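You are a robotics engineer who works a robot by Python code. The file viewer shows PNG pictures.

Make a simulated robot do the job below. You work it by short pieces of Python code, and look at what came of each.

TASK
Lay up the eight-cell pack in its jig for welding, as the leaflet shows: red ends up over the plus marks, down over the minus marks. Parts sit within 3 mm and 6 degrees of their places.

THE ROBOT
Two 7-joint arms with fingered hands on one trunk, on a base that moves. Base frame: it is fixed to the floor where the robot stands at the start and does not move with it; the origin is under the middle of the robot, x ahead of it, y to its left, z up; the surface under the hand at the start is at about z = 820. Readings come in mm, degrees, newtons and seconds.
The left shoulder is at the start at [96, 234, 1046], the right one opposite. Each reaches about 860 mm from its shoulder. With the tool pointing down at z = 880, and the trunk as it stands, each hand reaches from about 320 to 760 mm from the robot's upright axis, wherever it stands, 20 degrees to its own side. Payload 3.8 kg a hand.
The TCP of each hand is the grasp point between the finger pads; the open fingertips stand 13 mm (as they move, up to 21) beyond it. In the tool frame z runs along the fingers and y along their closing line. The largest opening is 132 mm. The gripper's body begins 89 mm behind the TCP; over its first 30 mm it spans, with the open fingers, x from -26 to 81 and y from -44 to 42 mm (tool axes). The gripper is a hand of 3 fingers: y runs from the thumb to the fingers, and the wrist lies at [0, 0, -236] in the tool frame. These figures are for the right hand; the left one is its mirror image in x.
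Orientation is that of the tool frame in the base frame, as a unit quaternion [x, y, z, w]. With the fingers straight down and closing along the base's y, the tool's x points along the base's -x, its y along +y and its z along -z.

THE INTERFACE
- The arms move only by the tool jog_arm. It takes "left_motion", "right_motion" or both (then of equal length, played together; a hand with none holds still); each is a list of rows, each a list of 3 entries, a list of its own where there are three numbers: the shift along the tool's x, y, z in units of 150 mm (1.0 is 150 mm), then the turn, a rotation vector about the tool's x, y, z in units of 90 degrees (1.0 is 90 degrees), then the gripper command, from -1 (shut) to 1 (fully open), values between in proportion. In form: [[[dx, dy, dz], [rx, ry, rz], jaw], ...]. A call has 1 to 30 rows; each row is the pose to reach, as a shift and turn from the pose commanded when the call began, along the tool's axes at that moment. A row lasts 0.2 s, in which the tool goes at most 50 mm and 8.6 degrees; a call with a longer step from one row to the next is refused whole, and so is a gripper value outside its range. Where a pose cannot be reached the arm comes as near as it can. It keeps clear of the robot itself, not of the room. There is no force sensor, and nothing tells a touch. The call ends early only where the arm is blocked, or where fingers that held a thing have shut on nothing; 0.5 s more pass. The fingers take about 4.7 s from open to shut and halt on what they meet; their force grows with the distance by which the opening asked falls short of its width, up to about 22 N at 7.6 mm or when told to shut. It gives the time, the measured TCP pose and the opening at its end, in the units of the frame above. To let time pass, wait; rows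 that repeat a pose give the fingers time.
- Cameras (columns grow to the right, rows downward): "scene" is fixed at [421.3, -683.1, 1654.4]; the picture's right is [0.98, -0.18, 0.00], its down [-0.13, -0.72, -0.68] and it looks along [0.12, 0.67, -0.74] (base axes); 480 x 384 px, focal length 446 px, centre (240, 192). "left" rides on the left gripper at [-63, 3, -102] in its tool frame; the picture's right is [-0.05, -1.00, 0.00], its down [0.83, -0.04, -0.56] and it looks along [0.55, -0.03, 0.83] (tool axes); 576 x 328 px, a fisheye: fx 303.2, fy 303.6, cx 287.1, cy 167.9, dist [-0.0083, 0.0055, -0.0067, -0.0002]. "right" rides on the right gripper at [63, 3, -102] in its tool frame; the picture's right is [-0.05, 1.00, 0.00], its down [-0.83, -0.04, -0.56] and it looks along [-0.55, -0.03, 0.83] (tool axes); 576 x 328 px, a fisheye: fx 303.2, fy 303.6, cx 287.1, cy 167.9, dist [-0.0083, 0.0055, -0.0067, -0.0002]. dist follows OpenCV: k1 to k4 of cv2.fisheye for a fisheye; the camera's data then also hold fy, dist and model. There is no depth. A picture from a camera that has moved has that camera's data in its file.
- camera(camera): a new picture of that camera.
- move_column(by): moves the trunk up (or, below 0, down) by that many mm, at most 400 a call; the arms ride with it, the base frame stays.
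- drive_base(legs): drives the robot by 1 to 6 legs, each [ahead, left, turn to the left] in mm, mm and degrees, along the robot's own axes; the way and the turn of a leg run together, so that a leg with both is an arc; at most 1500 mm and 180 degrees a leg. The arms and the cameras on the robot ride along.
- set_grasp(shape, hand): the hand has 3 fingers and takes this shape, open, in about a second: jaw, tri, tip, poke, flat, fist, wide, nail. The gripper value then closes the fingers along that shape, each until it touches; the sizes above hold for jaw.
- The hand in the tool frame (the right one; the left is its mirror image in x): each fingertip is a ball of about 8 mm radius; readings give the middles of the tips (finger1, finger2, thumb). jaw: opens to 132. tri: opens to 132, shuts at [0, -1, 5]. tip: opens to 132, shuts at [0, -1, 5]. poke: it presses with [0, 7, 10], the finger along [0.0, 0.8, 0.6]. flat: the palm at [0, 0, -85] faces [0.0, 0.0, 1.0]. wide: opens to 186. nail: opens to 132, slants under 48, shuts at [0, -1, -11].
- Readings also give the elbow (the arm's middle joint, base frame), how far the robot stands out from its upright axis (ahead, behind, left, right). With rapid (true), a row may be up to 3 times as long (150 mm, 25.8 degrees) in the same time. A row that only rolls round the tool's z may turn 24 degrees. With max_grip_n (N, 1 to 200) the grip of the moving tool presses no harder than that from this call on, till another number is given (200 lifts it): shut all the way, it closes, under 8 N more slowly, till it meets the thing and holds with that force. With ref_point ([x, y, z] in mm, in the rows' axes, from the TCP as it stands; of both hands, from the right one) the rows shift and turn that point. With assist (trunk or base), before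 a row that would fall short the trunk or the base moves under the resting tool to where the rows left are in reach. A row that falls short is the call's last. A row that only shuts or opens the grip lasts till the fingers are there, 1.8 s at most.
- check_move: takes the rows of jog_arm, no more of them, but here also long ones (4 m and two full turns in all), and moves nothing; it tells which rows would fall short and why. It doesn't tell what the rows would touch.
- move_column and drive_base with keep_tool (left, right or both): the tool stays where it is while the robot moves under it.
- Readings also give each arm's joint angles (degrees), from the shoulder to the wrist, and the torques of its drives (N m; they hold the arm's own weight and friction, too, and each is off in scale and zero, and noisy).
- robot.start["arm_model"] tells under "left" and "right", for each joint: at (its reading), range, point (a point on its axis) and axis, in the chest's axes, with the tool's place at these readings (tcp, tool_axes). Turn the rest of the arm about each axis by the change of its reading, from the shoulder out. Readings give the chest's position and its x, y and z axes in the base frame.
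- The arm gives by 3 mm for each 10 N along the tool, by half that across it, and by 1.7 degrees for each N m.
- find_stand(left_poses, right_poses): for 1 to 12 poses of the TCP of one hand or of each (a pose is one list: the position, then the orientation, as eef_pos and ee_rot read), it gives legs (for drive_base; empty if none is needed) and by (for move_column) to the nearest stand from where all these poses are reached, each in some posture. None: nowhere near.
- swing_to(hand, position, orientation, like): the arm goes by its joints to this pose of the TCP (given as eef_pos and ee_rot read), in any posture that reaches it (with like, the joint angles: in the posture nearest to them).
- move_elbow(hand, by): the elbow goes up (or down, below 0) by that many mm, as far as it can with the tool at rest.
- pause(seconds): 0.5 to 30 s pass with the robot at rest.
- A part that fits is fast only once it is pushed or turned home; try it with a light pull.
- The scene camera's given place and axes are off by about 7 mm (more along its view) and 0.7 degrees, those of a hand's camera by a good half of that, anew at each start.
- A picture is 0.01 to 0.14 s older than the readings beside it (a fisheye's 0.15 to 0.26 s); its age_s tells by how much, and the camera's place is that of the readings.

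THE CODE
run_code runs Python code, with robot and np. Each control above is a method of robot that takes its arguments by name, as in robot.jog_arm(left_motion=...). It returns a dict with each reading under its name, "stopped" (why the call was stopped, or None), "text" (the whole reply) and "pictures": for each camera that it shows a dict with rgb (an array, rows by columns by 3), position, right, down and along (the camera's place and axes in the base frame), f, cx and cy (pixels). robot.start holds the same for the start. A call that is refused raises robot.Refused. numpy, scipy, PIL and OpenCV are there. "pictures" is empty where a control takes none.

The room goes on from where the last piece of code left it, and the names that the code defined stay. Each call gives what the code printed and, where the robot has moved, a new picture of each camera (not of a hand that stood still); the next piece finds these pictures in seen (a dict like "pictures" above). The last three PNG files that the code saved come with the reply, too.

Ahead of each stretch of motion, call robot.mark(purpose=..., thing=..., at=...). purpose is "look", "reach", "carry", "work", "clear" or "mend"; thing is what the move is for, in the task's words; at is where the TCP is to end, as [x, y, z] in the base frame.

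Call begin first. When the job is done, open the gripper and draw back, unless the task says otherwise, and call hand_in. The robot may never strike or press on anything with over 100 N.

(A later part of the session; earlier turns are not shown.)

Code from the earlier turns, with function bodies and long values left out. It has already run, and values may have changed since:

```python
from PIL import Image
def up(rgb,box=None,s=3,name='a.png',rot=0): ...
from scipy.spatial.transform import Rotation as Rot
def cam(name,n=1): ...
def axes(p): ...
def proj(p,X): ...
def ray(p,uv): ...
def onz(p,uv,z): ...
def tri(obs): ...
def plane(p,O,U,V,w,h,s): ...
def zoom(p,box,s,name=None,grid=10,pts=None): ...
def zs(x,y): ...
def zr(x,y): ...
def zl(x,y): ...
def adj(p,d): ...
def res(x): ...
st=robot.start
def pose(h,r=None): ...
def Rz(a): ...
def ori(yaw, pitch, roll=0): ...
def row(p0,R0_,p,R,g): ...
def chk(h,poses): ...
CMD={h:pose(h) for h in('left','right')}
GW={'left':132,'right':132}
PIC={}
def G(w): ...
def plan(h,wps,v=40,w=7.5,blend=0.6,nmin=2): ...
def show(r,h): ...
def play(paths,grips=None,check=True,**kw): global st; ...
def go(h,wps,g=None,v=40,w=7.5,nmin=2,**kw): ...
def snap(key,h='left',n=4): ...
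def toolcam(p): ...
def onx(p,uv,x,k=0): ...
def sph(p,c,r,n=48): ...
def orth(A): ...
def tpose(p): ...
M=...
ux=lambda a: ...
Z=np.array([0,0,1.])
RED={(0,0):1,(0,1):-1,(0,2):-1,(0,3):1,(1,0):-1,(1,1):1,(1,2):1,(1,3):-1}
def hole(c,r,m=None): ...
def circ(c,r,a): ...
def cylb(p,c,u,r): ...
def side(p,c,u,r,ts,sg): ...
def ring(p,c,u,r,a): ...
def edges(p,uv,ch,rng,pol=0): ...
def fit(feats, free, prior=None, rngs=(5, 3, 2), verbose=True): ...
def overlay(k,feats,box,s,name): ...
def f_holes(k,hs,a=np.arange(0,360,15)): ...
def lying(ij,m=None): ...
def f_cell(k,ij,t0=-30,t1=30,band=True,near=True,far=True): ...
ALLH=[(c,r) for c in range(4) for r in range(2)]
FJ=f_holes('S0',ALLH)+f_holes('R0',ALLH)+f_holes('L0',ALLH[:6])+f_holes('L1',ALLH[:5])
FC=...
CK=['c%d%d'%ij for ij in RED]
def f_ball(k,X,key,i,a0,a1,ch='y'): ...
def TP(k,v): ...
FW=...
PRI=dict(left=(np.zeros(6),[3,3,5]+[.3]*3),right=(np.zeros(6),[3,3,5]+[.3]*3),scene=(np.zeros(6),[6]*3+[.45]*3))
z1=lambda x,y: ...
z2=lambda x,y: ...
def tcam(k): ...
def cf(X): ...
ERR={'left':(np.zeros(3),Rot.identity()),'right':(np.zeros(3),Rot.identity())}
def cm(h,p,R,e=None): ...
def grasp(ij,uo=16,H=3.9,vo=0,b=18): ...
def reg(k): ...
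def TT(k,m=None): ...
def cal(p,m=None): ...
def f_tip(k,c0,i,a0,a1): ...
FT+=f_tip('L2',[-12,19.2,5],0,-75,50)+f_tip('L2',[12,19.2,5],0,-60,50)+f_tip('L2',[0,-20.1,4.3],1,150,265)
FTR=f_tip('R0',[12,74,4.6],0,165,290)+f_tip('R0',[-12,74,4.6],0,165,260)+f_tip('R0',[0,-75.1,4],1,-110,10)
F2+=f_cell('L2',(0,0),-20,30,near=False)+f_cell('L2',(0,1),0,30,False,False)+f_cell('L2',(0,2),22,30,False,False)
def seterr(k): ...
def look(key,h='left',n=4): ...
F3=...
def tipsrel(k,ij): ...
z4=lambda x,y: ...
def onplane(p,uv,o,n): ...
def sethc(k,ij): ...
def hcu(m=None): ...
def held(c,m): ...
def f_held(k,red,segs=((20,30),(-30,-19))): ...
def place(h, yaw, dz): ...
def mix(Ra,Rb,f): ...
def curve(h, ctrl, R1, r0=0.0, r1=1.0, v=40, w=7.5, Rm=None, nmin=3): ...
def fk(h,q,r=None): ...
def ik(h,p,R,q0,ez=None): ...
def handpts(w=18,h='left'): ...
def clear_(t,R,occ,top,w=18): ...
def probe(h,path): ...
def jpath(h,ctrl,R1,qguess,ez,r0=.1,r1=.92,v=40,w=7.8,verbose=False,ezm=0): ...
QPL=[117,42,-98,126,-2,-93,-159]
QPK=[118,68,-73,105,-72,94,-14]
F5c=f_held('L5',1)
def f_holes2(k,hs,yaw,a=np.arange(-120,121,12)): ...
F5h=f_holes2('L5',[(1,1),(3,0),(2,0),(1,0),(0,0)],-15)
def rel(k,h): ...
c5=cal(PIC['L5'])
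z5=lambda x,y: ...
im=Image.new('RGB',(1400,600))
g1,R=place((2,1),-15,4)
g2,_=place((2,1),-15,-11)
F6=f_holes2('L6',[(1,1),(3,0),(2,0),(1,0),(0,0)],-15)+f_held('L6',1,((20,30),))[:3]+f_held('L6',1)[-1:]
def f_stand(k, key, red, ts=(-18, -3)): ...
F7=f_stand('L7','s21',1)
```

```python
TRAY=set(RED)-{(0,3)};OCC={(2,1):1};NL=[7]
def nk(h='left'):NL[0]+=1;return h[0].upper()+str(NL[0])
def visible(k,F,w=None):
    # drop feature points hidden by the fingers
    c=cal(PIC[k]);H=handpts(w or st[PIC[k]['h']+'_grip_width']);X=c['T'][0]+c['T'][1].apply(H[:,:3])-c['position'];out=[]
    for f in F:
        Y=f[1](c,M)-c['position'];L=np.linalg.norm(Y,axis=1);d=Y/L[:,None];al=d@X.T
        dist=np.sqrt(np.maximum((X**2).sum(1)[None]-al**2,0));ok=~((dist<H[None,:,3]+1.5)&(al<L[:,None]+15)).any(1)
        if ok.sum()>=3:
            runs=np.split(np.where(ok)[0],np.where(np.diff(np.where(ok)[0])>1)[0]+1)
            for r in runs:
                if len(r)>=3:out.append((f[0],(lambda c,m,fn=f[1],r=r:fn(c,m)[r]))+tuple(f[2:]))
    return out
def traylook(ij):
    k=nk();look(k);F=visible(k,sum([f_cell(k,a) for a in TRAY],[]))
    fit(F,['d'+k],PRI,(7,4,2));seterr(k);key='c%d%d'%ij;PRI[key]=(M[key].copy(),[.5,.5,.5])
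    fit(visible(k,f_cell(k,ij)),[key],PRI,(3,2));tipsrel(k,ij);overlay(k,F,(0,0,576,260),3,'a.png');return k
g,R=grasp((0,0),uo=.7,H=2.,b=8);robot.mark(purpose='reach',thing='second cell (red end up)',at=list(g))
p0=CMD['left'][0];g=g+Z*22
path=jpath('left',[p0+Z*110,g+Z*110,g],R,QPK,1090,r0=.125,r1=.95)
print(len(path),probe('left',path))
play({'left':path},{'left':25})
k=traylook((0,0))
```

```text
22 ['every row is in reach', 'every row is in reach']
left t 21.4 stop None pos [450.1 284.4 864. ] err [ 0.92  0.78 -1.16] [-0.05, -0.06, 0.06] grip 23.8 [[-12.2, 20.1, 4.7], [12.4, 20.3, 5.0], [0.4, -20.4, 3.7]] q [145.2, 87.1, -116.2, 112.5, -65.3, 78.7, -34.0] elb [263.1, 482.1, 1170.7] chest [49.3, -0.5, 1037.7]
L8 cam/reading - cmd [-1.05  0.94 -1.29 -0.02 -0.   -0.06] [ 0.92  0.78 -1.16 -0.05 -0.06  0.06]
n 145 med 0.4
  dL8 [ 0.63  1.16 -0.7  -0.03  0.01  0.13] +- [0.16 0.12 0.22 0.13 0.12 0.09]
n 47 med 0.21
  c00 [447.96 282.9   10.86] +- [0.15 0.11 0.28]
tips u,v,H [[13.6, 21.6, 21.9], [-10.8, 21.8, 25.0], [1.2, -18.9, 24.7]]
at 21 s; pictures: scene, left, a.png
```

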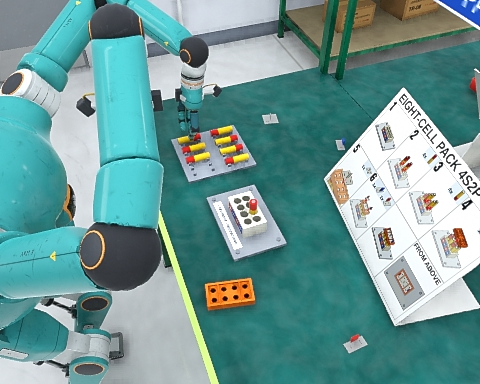

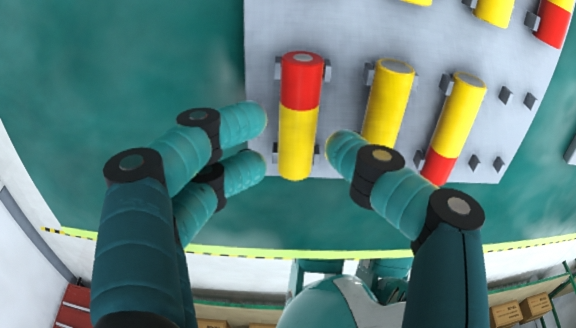

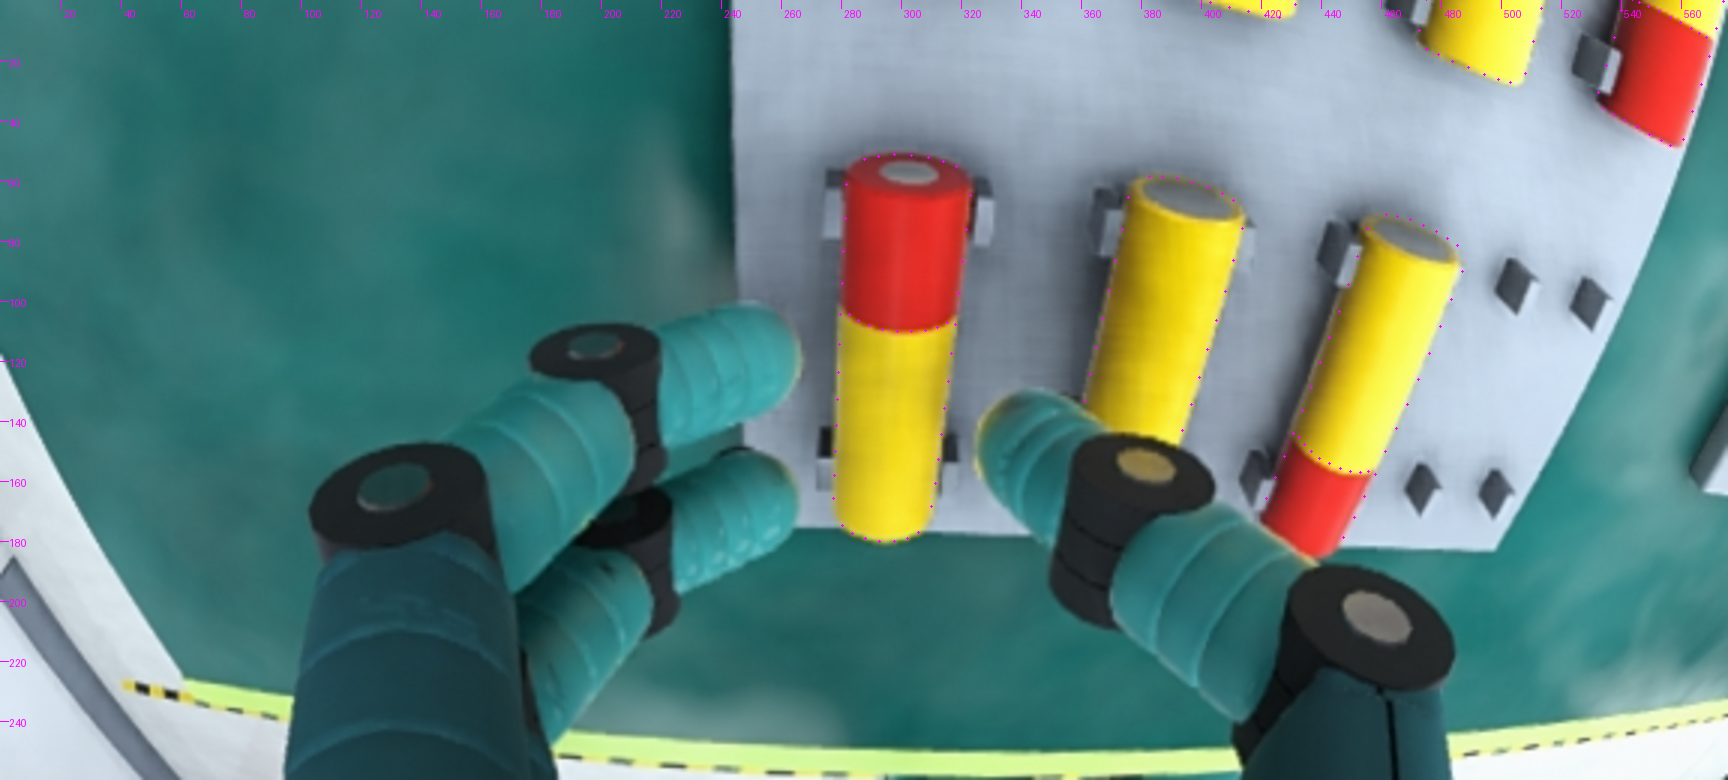

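```python
def pick(ij,uo=.7,H=2.,vo=.3,b=8,N=15):
    g,R=grasp(ij,uo,H,vo,b);path=plan('left',[cm('left',g,R)],v=9);path.append(path[-1])
    play({'left':path},{'left':[GW['left']]*(len(path)-1)+[0]},max_grip_n=N)
    k=nk();look(k);F=visible(k,sum([f_cell(k,a) for a in TRAY],[]));fit(F,['d'+k],PRI,(7,4,2));seterr(k);tipsrel(k,ij)
    sethc(k,ij);PRI['hc']=(M['hc'].copy(),[1.5,1.5,1,1.5,1]);print('hc',M['hc']);TRAY.discard(ij);overlay(k,F,(100,30,476,260),3,'a.png');return k
def pathclear(path,w,hold=False):
    top=M['jig'][2]+36;out=[];o,u=hcu()
    for t,R in path:
        a=clear_(t,R,list(OCC),top,w);b=99
        if hold:
            X=t+R.apply(o+np.linspace(-32,32,9)[:,None]*u)
            for h in OCC:b=min(b,np.maximum(np.linalg.norm((X-hole(*h))[:,:2],axis=1)-18,X[:,2]-top-3).min())
        out.append((round(min(a,99)),round(b)))
    return out
k=pick((0,0))
```

```text
left t 23.8 stop None pos [446.6 281.5 846.4] err [-1.97 -1.19  2.54] [-0.07, -0.28, -0.13] grip 12.8 [[-12.2, 15.6, 5.0], [11.9, 13.6, 4.9], [-0.4, -14.3, 3.9]] q [142.7, 86.7, -116.6, 113.6, -67.1, 75.8, -33.2] elb [268.6, 480.5, 1164.6] chest [49.5, -0.7, 1037.7]
L9 cam/reading - cmd [-1.06 -0.79  0.41 -0.12 -0.16 -0.11] [-1.97 -1.19  2.54 -0.07 -0.28 -0.13]
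n 117 med 0.47
  dL9 [-0.2   0.21 -0.04 -0.1  -0.14  0.06] +- [0.12 0.14 0.23 0.13 0.13 0.09]
tips u,v,H [[11.8, 15.5, 1.0], [-12.0, 13.5, 4.4], [0.2, -14.4, 3.7]]
hc [-0.65  0.09  7.6   0.07 -7.87]
at 24 s; pictures: scene, left, a.png
```

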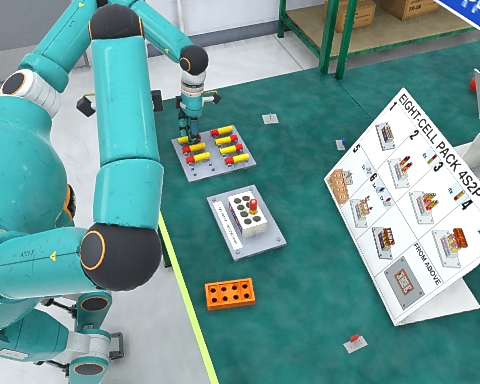

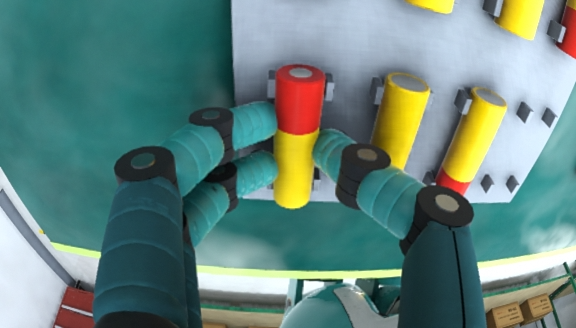

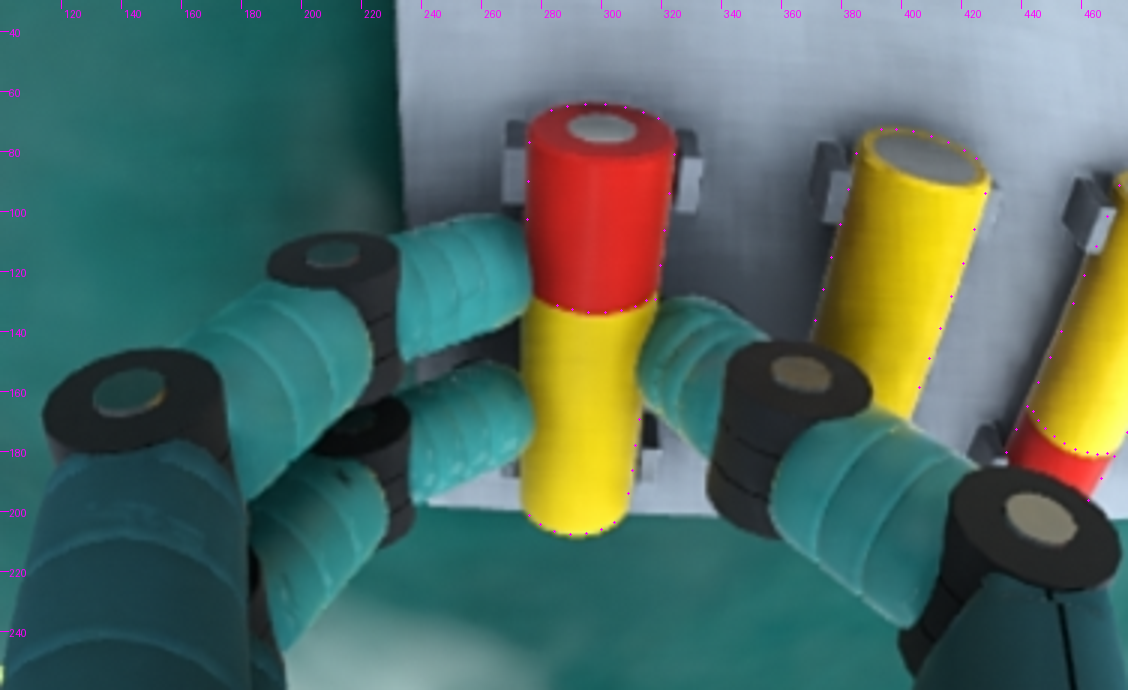

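```python
def jiglook(h,yaw,red,inhole=False):
    k=nk();look(k);c=cal(PIC[k])
    Fh=visible(k,f_holes2(k,[a for a in ALLH if a not in OCC and a!=h],yaw))
    # drop points hidden by cells
    o,u=held(c,M);B=[o+u*t for t in np.linspace(-28,28,15)]+[hole(*a)+Z*t for a in OCC for t in np.linspace(2,33,9)];B=np.array(B)-c['position'];F=[]
    for f in Fh:
        Y=f[1](c,M)-c['position'];L=np.linalg.norm(Y,axis=1);al=(Y/L[:,None])@B.T
        ok=np.where(~((np.sqrt(np.maximum((B**2).sum(1)[None]-al**2,0))<10.5)&(al<L[:,None])).any(1))[0]
        for r in np.split(ok,np.where(np.diff(ok)>1)[0]+1):
            if len(r)>=3:F.append((k,(lambda c,m,fn=f[1],r=r:fn(c,m)[r]),'y'))
    Fc=f_held(k,red) if not inhole else f_held(k,red,((20,30),))[:3]+f_held(k,red)[-1:]
    fit(F+Fc,['d'+k,'hc'],PRI,(6,3,2));seterr(k);rel(k,h);overlay(k,F+Fc,(160,50,420,310),4,'a.png');return k
def carry(h,yaw,name,dz=12):
    p0=CMD['left'][0];g,R=cm('left',*place(h,yaw,dz),e=EJ)
    path=jpath('left',[p0+Z*110,g+Z*60,g],R,QPL,1130)
    pc=pathclear(path,16,True);print(len(path),pc[-8:],probe('left',path));assert min(min(a) for a in pc)>=2
    robot.mark(purpose='carry',thing=name,at=list(place(h,yaw,-11)[0]));play({'left':path})
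EJ=(np.array([-.4,-.3,1.2]),Rot.identity())
carry((2,0),-13,'second cell (red end up)');k=jiglook((2,0),-13,1)
```

```text
22 [(59, 46), (44, 31), (33, 21), (25, 14), (19, 10), (16, 7), (13, 5), (9, 4)] ['every row is in reach', 'left hand would fall short: row 23 (row 23: joint 1, 7 at its end (1 is at the shoulder); short by 1.0 mm and 40.0 degrees; another posture of the arm']
left t 29.7 stop None pos [538.8 -36.5 903.6] err [-2.24 -0.14 -0.69] [0.0, -0.03, -0.03] grip 13.0 [[-12.2, 15.6, 5.0], [11.9, 13.6, 4.9], [-0.3, -14.9, 4.2]] q [145.4, 25.9, -125.4, 127.5, 16.3, -96.7, -124.8] elb [388.2, 182.8, 1173.6] chest [49.5, 0.7, 1039.8]
L10 cam/reading - cmd [-1.86  1.1   0.44  0.05 -0.01 -0.14] [-2.24 -0.14 -0.69  0.   -0.03 -0.03]
n 109 med 0.2
  dL10 [-1.53  0.27 -0.25  0.03  0.01 -0.07] +- [0.35 0.18 0.38 0.14 0.15 0.14]
  hc [-0.99  0.13  6.4   0.29 -8.66] +- [0.2  0.09 0.38 0.2  0.39]
foot-hole [-1.83  0.66 11.06] tilt deg [-0.72  0.35]
at 30 s; pictures: scene, left, a.png
```

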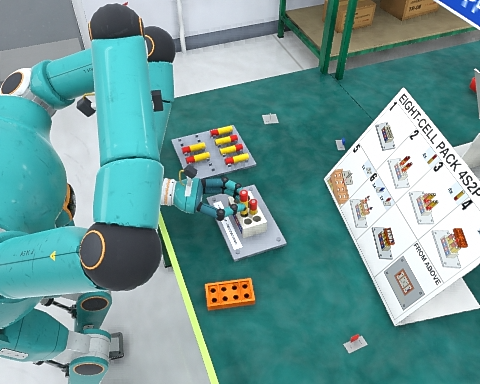

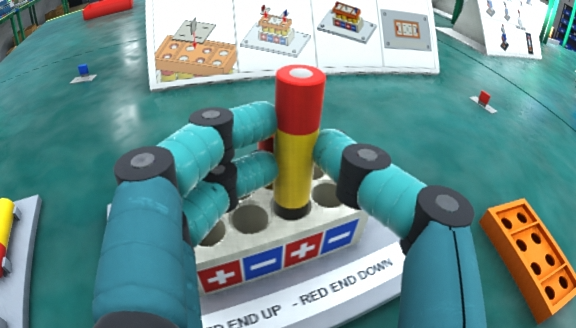

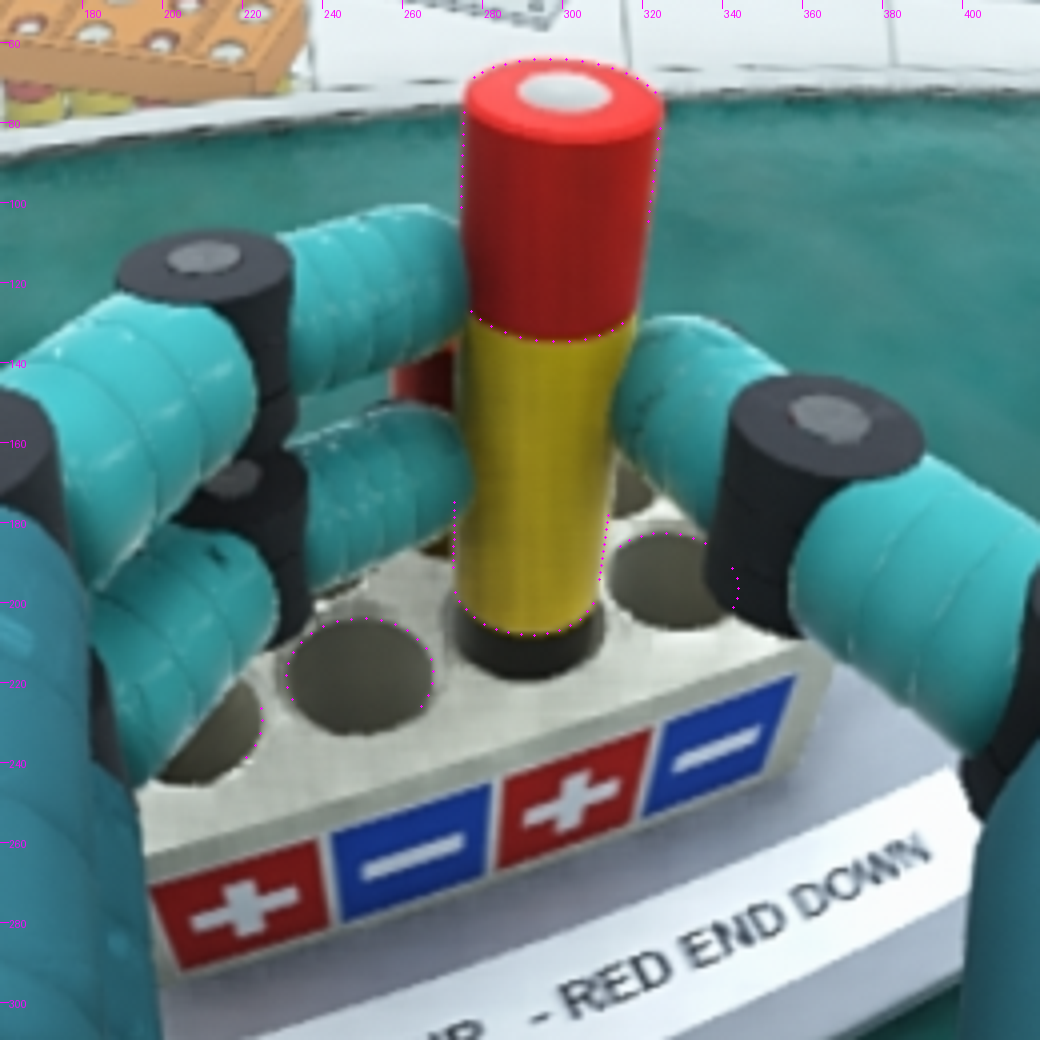

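```python
M['rim']=np.array([10.2,1.2]);PRI['rim']=(M['rim'].copy(),[.5,.3])
def f_rims(k,hs,yaw,a=np.arange(135,226,9)):return [(k,(lambda c,m,h=h:circ(hole(*h,m)+Z*m['rim'][1],m['rim'][0],a+yaw)),'y',) for h in hs]
fit(f_rims('L5',[(1,1),(2,1),(3,1),(3,0),(2,0),(1,0),(0,0)],-15),['rim'],PRI,(3,2))
_fh2=f_holes2
def f_holes2(k,hs,yaw):return _fh2(k,hs,yaw)+f_rims(k,hs,yaw)
k=jiglook((2,0),-13,1)
def insert(h,yaw,red,dz=None):
    if dz is None:dz=-(M['hc'][0]+31.9-12-8.2-2.2)
    g1,R=place(h,yaw,4);g2,_=place(h,yaw,dz);print('dz',dz)
    go('left',[cm('left',g1,R),cm('left',g2,R)],v=7)
    return jiglook(h,yaw,red,True)
k=insert((2,0),-13,1)
```

```text
n 77 med 0.21
  rim [9.89 1.05] +- [0.15 0.25]
L11 cam/reading - cmd [-1.86  1.1   0.44  0.05 -0.01 -0.14] [-2.24 -0.14 -0.69  0.   -0.03 -0.03]
n 139 med 0.21
  dL11 [-1.37  0.24 -0.25  0.03  0.02 -0.08] +- [0.32 0.17 0.36 0.14 0.15 0.13]
  hc [-1.02  0.13  6.38  0.29 -8.67] +- [0.21 0.09 0.38 0.2  0.39]
foot-hole [-1.69  0.63 11.08] tilt deg [-0.72  0.36]
dz -8.48397043112443
left t 31.0 stop None pos [541.9 -39.2 886. ] err [-1.23 -2.    1.19] [0.2, -0.07, -0.3] grip 13.0 [[-12.2, 15.6, 5.0], [11.9, 13.6, 4.9], [-0.3, -14.9, 4.2]] q [143.4, 24.4, -126.3, 125.6, 15.6, -96.3, -124.5] elb [394.3, 175.0, 1163.1] chest [49.1, 0.8, 1039.8]
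L12 cam/reading - cmd [-0.82 -0.16  0.65  0.31 -0.02 -0.24] [-1.23 -2.    1.19  0.2  -0.07 -0.3 ]
n 66 med 0.2
  dL12 [-0.64 -0.35  0.52  0.2  -0.03 -0.2 ] +- [0.34 0.22 0.37 0.15 0.15 0.15]
  hc [-1.29  0.14  6.4   0.22 -8.56] +- [0.21 0.43 0.6  1.   0.89]
foot-hole [ 0.76 -0.46 -7.43] tilt deg [ 0.05 -0.26]
at 31 s; pictures: scene, left, a.png
```

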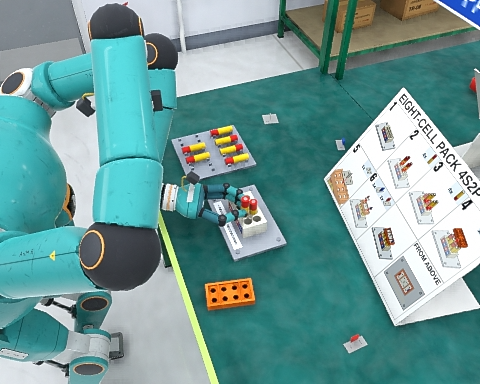

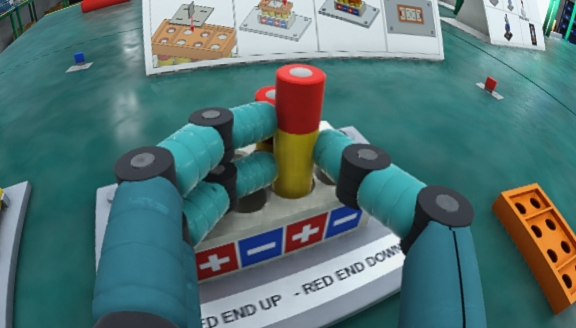

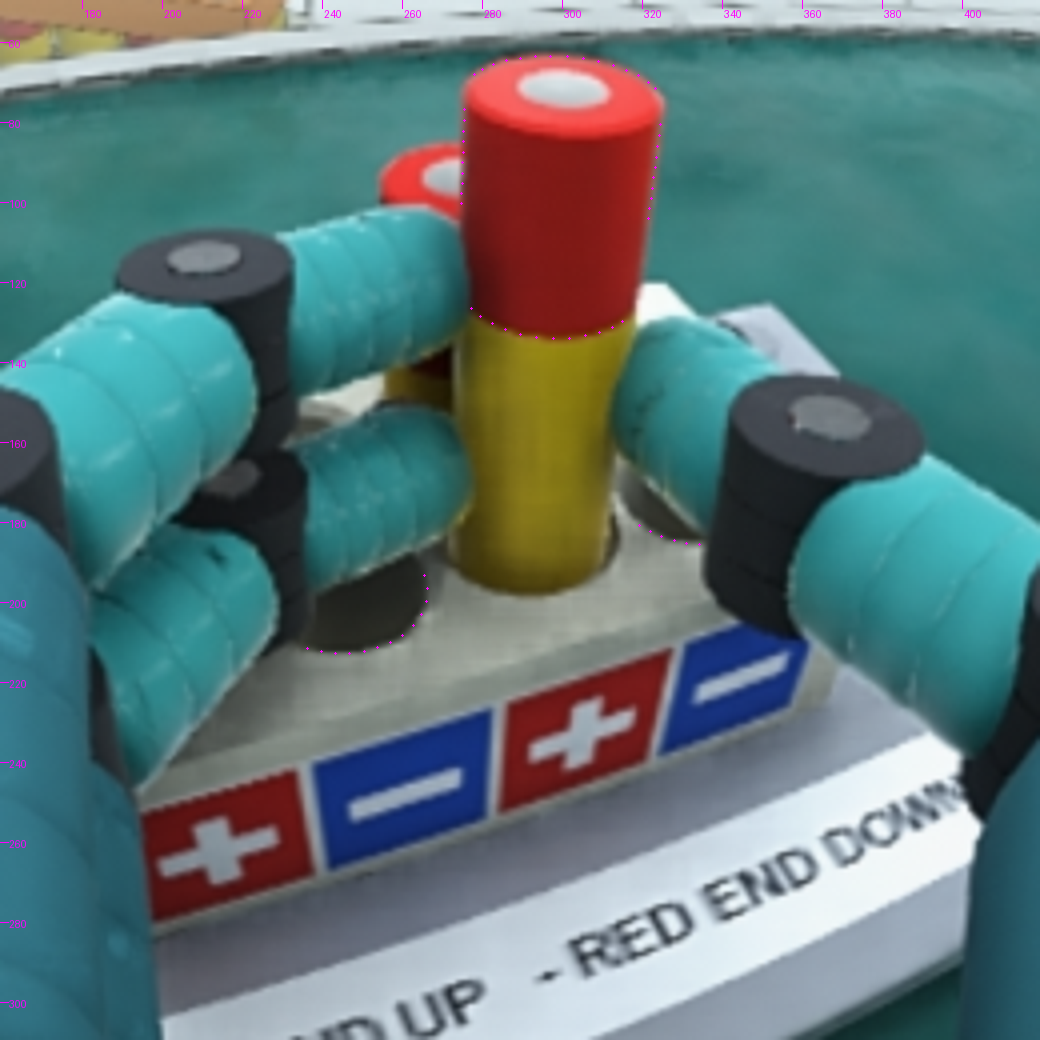

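```python
def release(h,red,name,kprev,w=24):
    robot.mark(purpose='clear',thing=name,at=list(CMD['left'][0]));play({'left':[CMD['left']]},{'left':w})
    k=nk();look(k);M['d'+k]=M['d'+kprev].copy();key='s%d%d'%h;M[key]=hole(*h)+Z*36;PRI[key]=(M[key].copy(),[.3,.3,5])
    F=f_stand(k,key,red);fit(F,[key],PRI,(6,3,2));print('top-hole',M[key]-hole(*h));overlay(k,F,(160,50,420,310),3,'b.png');OCC[h]=red
    c=cal(PIC[k]);uv=proj(c,hole(*h)+Z*50).round().astype(int);px=PIC[k]['rgb'][uv[1],uv[0]];print('pixel above seat',px)
    return k
def reach(ij,name,w=23.5,**kw):
    a=dict(uo=1.,H=2.,b=8);a.update(kw);g,R=grasp(ij,**a);robot.mark(purpose='reach',thing=name,at=list(g))
    p0=CMD['left'][0];g=g+Z*22
    path=jpath('left',[p0+Z*120,g+Z*110,g],R,QPK,1150,r0=.125,r1=.95);pc=pathclear(path,GW['left']);print(len(path),pc[:7],probe('left',path));assert min(a for a,b in pc)>=1
    play({'left':path},{'left':w});return traylook(ij)
k=release((2,0),1,'second cell (red end up)',k)
assert abs(M['s20'][2]-hole(2,0)[2]-36)<1.5
k=reach((1,1),'third cell (red end up)',24,vo=-1)
```

```text
left t 32.4 stop None pos [543.2 -38.7 888.2] err [ 0.07 -1.5   3.39] [0.23, 0.09, -0.14] grip 23.5 [[-11.5, 19.8, 5.0], [11.2, 19.5, 5.5], [-0.4, -21.1, 4.2]] q [143.4, 24.4, -126.3, 125.5, 15.6, -96.2, -124.5] elb [394.3, 175.0, 1163.1] chest [49.3, 0.7, 1039.8]
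L13 cam/reading - cmd [-0.69 -1.35  1.32  0.19  0.03 -0.26] [ 0.07 -1.5   3.39  0.23  0.09 -0.14]
n 38 med 0.46
  s20 [547.91 -38.58 897.5 ] +- [0.28 0.16 0.25]
top-hole [-0.17 -0.29 36.28]
pixel above seat [ 69.5  130.75 129.5 ]
22 [(2, 99), (19, 99), (23, 99), (28, 99), (34, 99), (43, 99), (55, 99)] ['every row is in reach', 'every row is in reach']
left t 37.2 stop None pos [551.2 259.1 867.4] err [-0.5  -0.56  2.24] [0.19, -0.15, -0.5] grip 23.8 [[-11.5, 19.8, 5.0], [11.2, 19.5, 5.5], [-0.4, -21.1, 4.2]] q [144.1, 68.5, -121.8, 86.6, -55.4, 76.5, -45.9] elb [334.3, 407.7, 1182.3] chest [49.4, 0.9, 1039.5]
L14 cam/reading - cmd [-1.15  0.33  0.08  0.03 -0.09 -0.34] [-0.5  -0.56  2.24  0.19 -0.15 -0.5 ]
n 224 med 0.4
  dL14 [-0.4  -0.18  1.76  0.01 -0.09 -0.15] +- [0.13 0.11 0.21 0.12 0.1  0.07]
n 47 med 0.22
  c11 [549.9  259.92  11.18] +- [0.16 0.11 0.28]
tips u,v,H [[12.0, 19.1, 24.2], [-10.5, 18.8, 26.8], [1.1, -21.8, 26.5]]
at 37 s; pictures: scene, left, b.png, a.png
```

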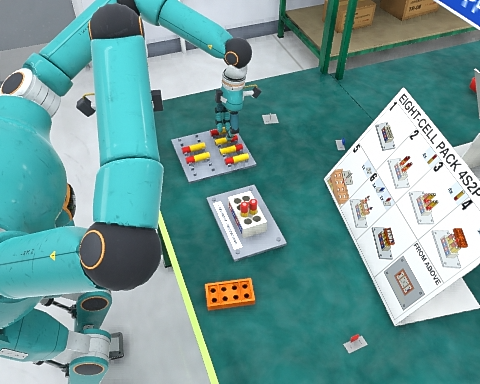

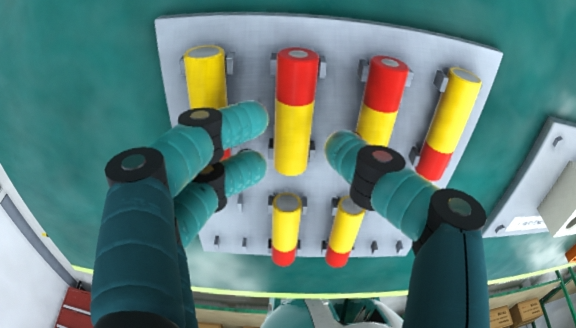

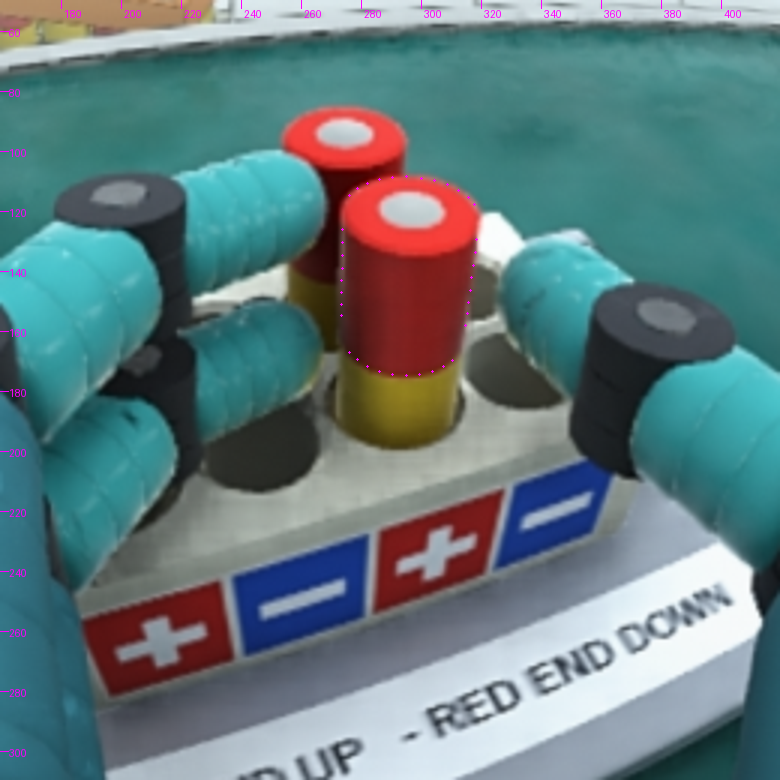

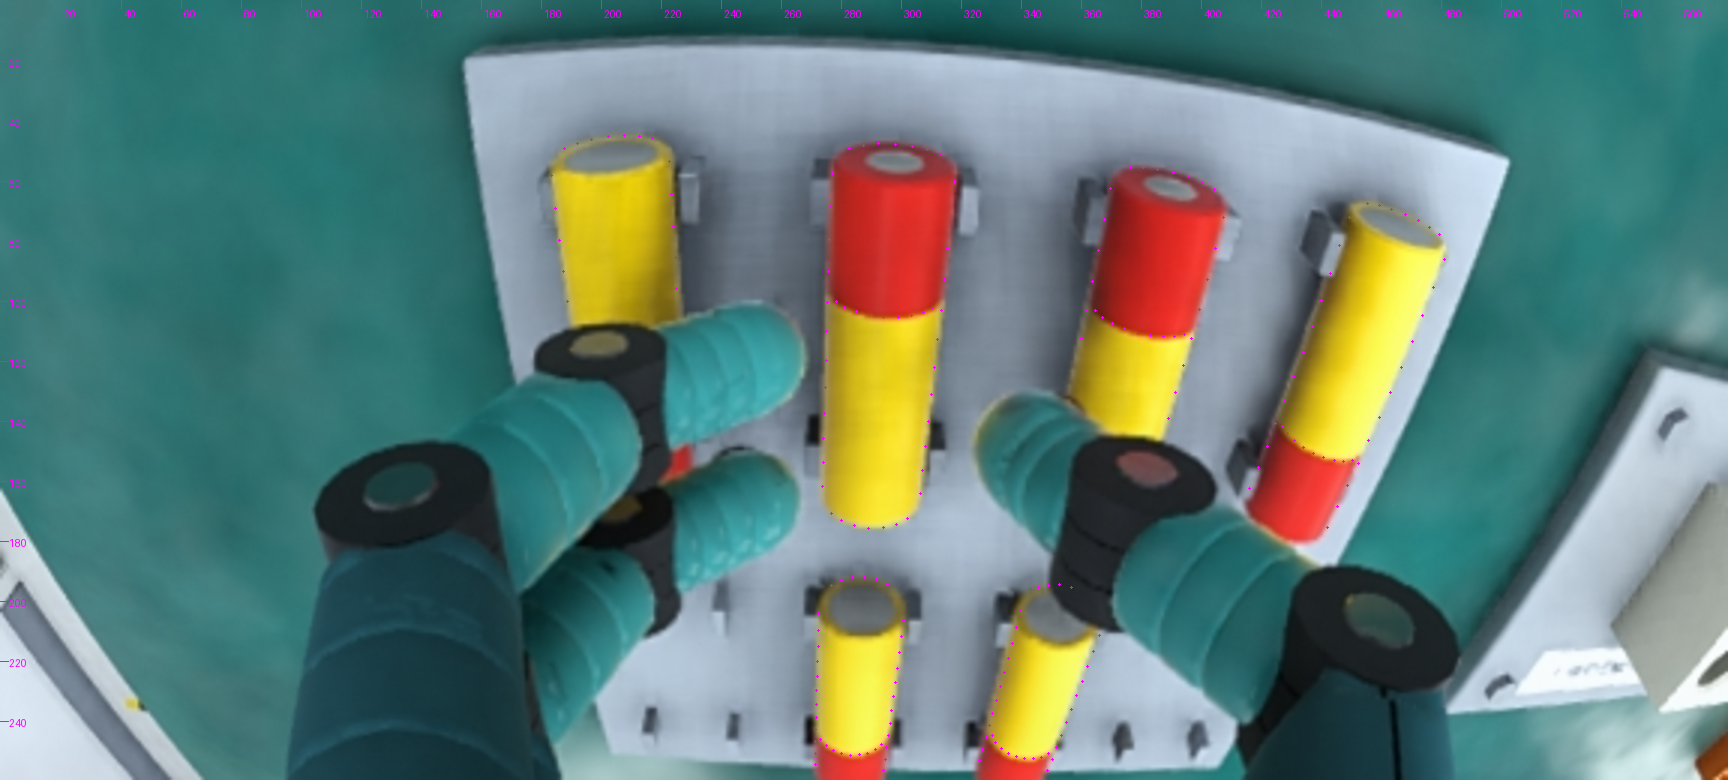

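```python
F14=visible(k,sum([f_cell(k,a) for a in TRAY],[]))
for a in TRAY:PRI['c%d%d'%a]=(M['c%d%d'%a].copy(),[.3,.3,.5])
fit(F14,['d'+k]+['c%d%d'%a for a in TRAY],PRI,(3,2));seterr(k)
k=pick((1,1),uo=1.5,H=1.8,vo=-.8)
assert 11<st['left_grip_width']<18 and M['hc'][2]<9
carry((0,1),-18,'third cell (red end up)');k=jiglook((0,1),-18,1)
```

```text
n 223 med 0.21
  dL14 [-0.5  -0.33  1.5   0.02 -0.06 -0.16] +- [0.2  0.18 0.25 0.13 0.11 0.1 ]
  c01 [456.61 241.6   10.94] +- [0.25 0.2  0.34]
  c12 [557.92 218.8   11.29] +- [0.19 0.19 0.4 ]
  c11 [549.9  259.83  11.16] +- [0.19 0.17 0.29]
  c02 [464.55 200.24  11.17] +- [0.26 0.21 0.39]
  c10 [542.45 301.13  10.72] +- [0.22 0.22 0.44]
  c13 [566.5  177.8   10.79] +- [0.21 0.22 0.4 ]
left t 39.6 stop None pos [552.6 260.6 844.3] err [-0.03  0.41  2.85] [0.12, 0.14, 0.17] grip 16.2 [[-12.6, 13.3, 3.7], [11.5, 14.0, 5.2], [-0.2, -14.8, 3.2]] q [141.4, 67.8, -121.8, 86.4, -56.1, 74.2, -45.6] elb [339.1, 404.7, 1174.9] chest [49.3, 0.7, 1039.5]
L15 cam/reading - cmd [-1.86 -0.34  1.42  0.11  0.28  0.16] [-0.03  0.41  2.85  0.12  0.14  0.17]
n 201 med 0.2
  dL15 [-0.49  0.57  0.59  0.06  0.12  0.2 ] +- [0.11 0.1  0.16 0.11 0.08 0.06]
tips u,v,H [[14.2, 13.9, 0.4], [-9.8, 14.4, 2.3], [2.2, -14.3, 2.6]]
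hc [ 1.53 -0.48  6.12 -0.37 -8.17]
20 [(99, 93), (85, 69), (67, 53), (53, 42), (41, 35), (32, 32), (25, 31), (15, 27)] ['every row is in reach', 'left hand would fall short: row 21 (row 21: joint 3, 7 at its end (1 is at the shoulder); short by 2.0 mm and 41.0 degrees; another posture of the arm']
left t 44.5 stop None pos [556.4  11.8 908. ] err [-0.03 -0.89  1.73] [-0.29, -0.14, 0.11] grip 14.4 [[-11.7, 13.0, 4.7], [11.5, 14.0, 5.2], [-0.1, -14.5, 3.6]] q [140.5, 41.6, -127.3, 132.8, 0.2, -89.8, -131.5] elb [395.5, 274.3, 1164.9] chest [49.3, 0.7, 1039.9]
L16 cam/reading - cmd [ 0.28 -0.63  1.09 -0.22  0.03 -0.  ] [-0.03 -0.89  1.73 -0.29 -0.14  0.11]
n 169 med 0.19
  dL16 [-0.02 -0.22  0.63 -0.12 -0.01  0.  ] +- [0.24 0.21 0.36 0.14 0.15 0.14]
  hc [ 1.29 -0.65  5.95  0.17 -9.44] +- [0.21 0.07 0.37 0.16 0.37]
foot-hole [ 0.79 -0.61 11.72] tilt deg [-1.06  1.02]
at 45 s; pictures: scene, left, a.png
```

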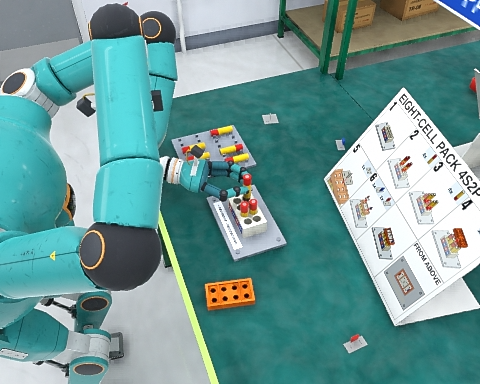

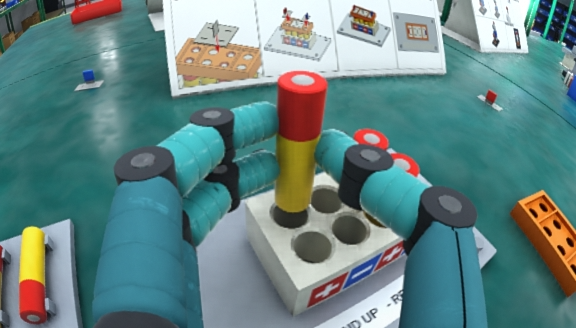

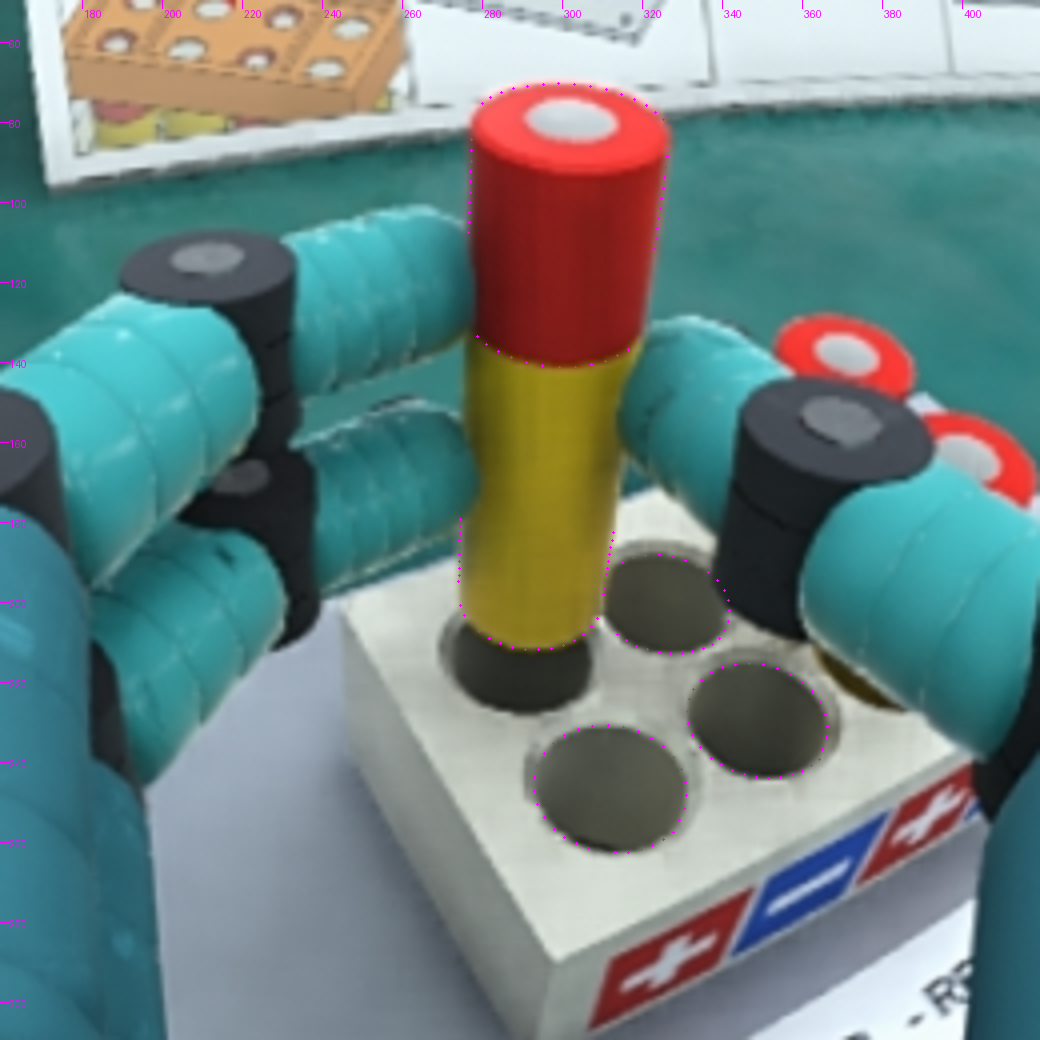

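```python
x0=M['hc'][0];k=insert((0,1),-18,1);f=rel(k,(0,1))
assert f[2]<-7 and abs(M['hc'][0]-x0)<2
k=release((0,1),1,'third cell (red end up)',k)
assert abs(M['s01'][2]-hole(0,1)[2]-36)<1.5
k=reach((1,2),'fourth cell (red end up)',24)
```

```text
dz -10.788411157021777
left t 45.8 stop None pos [555.4  11.9 885.8] err [-0.86 -0.8   1.89] [0.06, 0.24, 0.02] grip 14.4 [[-11.7, 13.0, 4.7], [11.5, 14.0, 5.2], [0.2, -16.9, 3.8]] q [138.3, 40.1, -128.2, 131.5, -0.4, -89.8, -131.4] elb [401.7, 269.9, 1150.5] chest [49.3, 0.6, 1039.9]
L17 cam/reading - cmd [0.26 0.19 0.67 0.02 0.16 0.08] [-0.86 -0.8   1.89  0.06  0.24  0.02]
n 98 med 0.19
  dL17 [ 0.22 -0.02  1.    0.04  0.13  0.01] +- [0.24 0.2  0.32 0.14 0.15 0.14]
  hc [ 1.1  -0.52  5.47 -0.04 -8.59] +- [0.21 0.41 0.58 0.95 0.9 ]
foot-hole [ -0.64   0.8  -10.17] tilt deg [ 0.88 -0.62]
foot-hole [ -0.64   0.8  -10.17] tilt deg [ 0.88 -0.62]
left t 46.9 stop None pos [555.6  12.  886.3] err [-0.66 -0.7   2.39] [0.07, 0.24, 0.18] grip 23.4 [[-12.4, 19.4, 5.5], [11.9, 20.2, 4.7], [-0.4, -20.7, 4.1]] q [138.3, 40.2, -128.3, 131.5, -0.4, -89.7, -131.4] elb [401.7, 269.9, 1150.5] chest [49.3, 0.7, 1039.9]
L18 cam/reading - cmd [0.52 0.22 1.12 0.04 0.12 0.08] [-0.66 -0.7   2.39  0.07  0.24  0.18]
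n 38 med 0.2
  s01 [561.2    9.94 898.32] +- [0.26 0.14 0.25]
top-hole [-0.22 -0.18 37.1 ]
pixel above seat [ 75.75 137.5  135.5 ]
21 [(2, 99), (18, 99), (22, 99), (28, 99), (36, 99), (46, 99), (59, 99)] ['every row is in reach', 'every row is in reach']
left t 51.5 stop None pos [557.5 219.4 864.8] err [-2.01 -0.12 -0.36] [0.01, -0.28, -0.01] grip 24.0 [[-11.9, 19.9, 5.2], [11.9, 20.2, 4.7], [-0.4, -20.7, 4.1]] q [147.2, 61.4, -126.5, 84.6, -49.7, 73.3, -44.5] elb [347.3, 368.6, 1199.6] chest [48.4, -0.3, 1037.9]
L19 cam/reading - cmd [-0.65  0.5   0.09  0.06  0.    0.04] [-2.01 -0.12 -0.36  0.01 -0.28 -0.01]
n 184 med 0.29
  dL19 [-1.37 -1.31  2.54  0.02  0.09  0.01] +- [0.14 0.12 0.23 0.12 0.1  0.06]
n 47 med 0.19
  c12 [557.93 218.84  11.15] +- [0.14 0.1  0.27]
tips u,v,H [[11.1, 19.3, 24.7], [-12.4, 19.5, 28.5], [-0.0, -21.4, 27.4]]
at 51 s; pictures: scene, left, b.png, a.png
```

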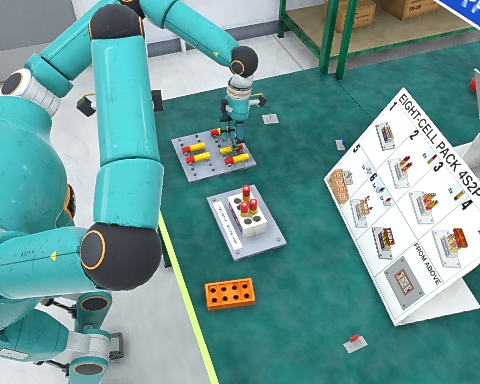

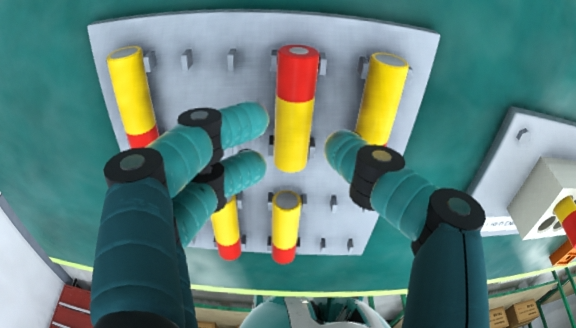

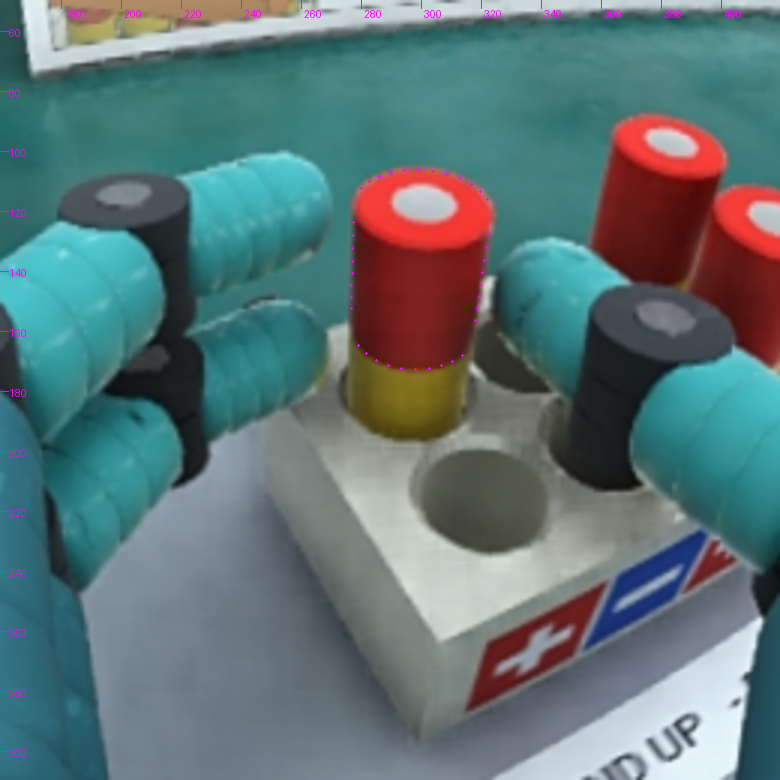

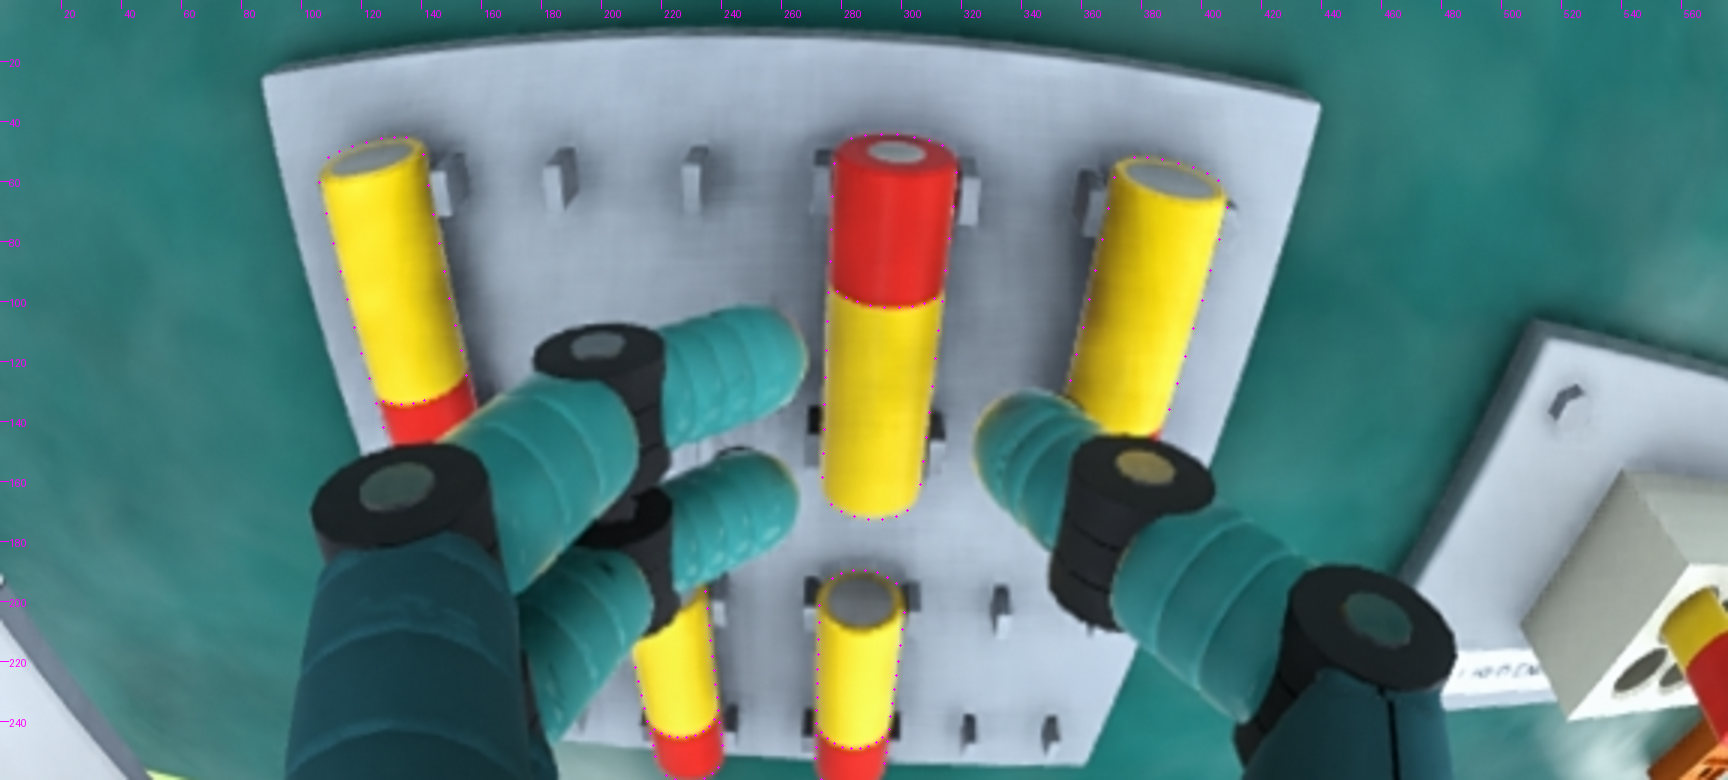

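```python
ERR['left']=(np.array([-1.,-.4,1.3]),ERR['left'][1])
k=pick((1,2),uo=1.5,H=1.8,vo=.3)
assert 11<st['left_grip_width']<18 and M['hc'][2]<9
carry((0,0),-13,'fourth cell (red end up)');k=jiglook((0,0),-13,1)
```

```text
left t 53.7 stop None pos [560.8 217.9 843.5] err [-0.15 -2.45  1.84] [0.03, -0.19, 0.14] grip 13.0 [[-12.4, 15.2, 4.6], [10.8, 15.2, 5.3], [-0.4, -14.8, 4.3]] q [142.5, 61.7, -122.9, 84.6, -53.1, 72.1, -43.2] elb [353.5, 373.7, 1177.9] chest [48.6, -0.2, 1039.7]
L20 cam/reading - cmd [ 0.64 -1.91  2.22 -0.02 -0.14  0.05] [-0.15 -2.45  1.84  0.03 -0.19  0.14]
n 156 med 0.21
  dL20 [-0.27 -1.46  0.58 -0.   -0.24  0.14] +- [0.13 0.12 0.16 0.13 0.09 0.07]
tips u,v,H [[14.3, 14.7, -0.2], [-8.7, 14.7, 2.2], [2.6, -15.3, 1.7]]
hc [ 1.87  0.5   6.34 -0.13 -7.69]
21 [(44, 25), (32, 15), (24, 10), (18, 7), (14, 6), (12, 4), (11, 3), (7, 4)] ['every row is in reach', 'left hand would fall short: row 22 (row 22: joint 1, 3, 7 at its end (1 is at the shoulder); short by 1.0 mm and 33.0 degrees; another posture of the ']
left t 58.7 stop None pos [533.8   5.7 907.3] err [-0.   -1.25  0.71] [0.29, -0.22, 0.05] grip 12.9 [[-12.4, 15.2, 4.6], [11.9, 13.9, 5.5], [-0.4, -14.8, 4.3]] q [143.2, 33.5, -126.9, 134.3, 10.0, -99.5, -126.9] elb [395.9, 225.1, 1170.6] chest [50.0, -0.3, 1038.3]
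L21 cam/reading - cmd [-0.04 -0.64  0.87  0.16 -0.19  0.01] [-0.   -1.25  0.71  0.29 -0.22  0.05]
n 112 med 0.19
  dL21 [-0.46 -0.13 -0.12  0.21 -0.09  0.02] +- [0.33 0.27 0.39 0.15 0.15 0.15]
  hc [ 1.53  0.18  5.99  0.6  -8.04] +- [0.21 0.08 0.37 0.19 0.38]
foot-hole [-0.27 -0.38 11.07] tilt deg [-0.27  0.57]
at 59 s; pictures: scene, left, a.png
```

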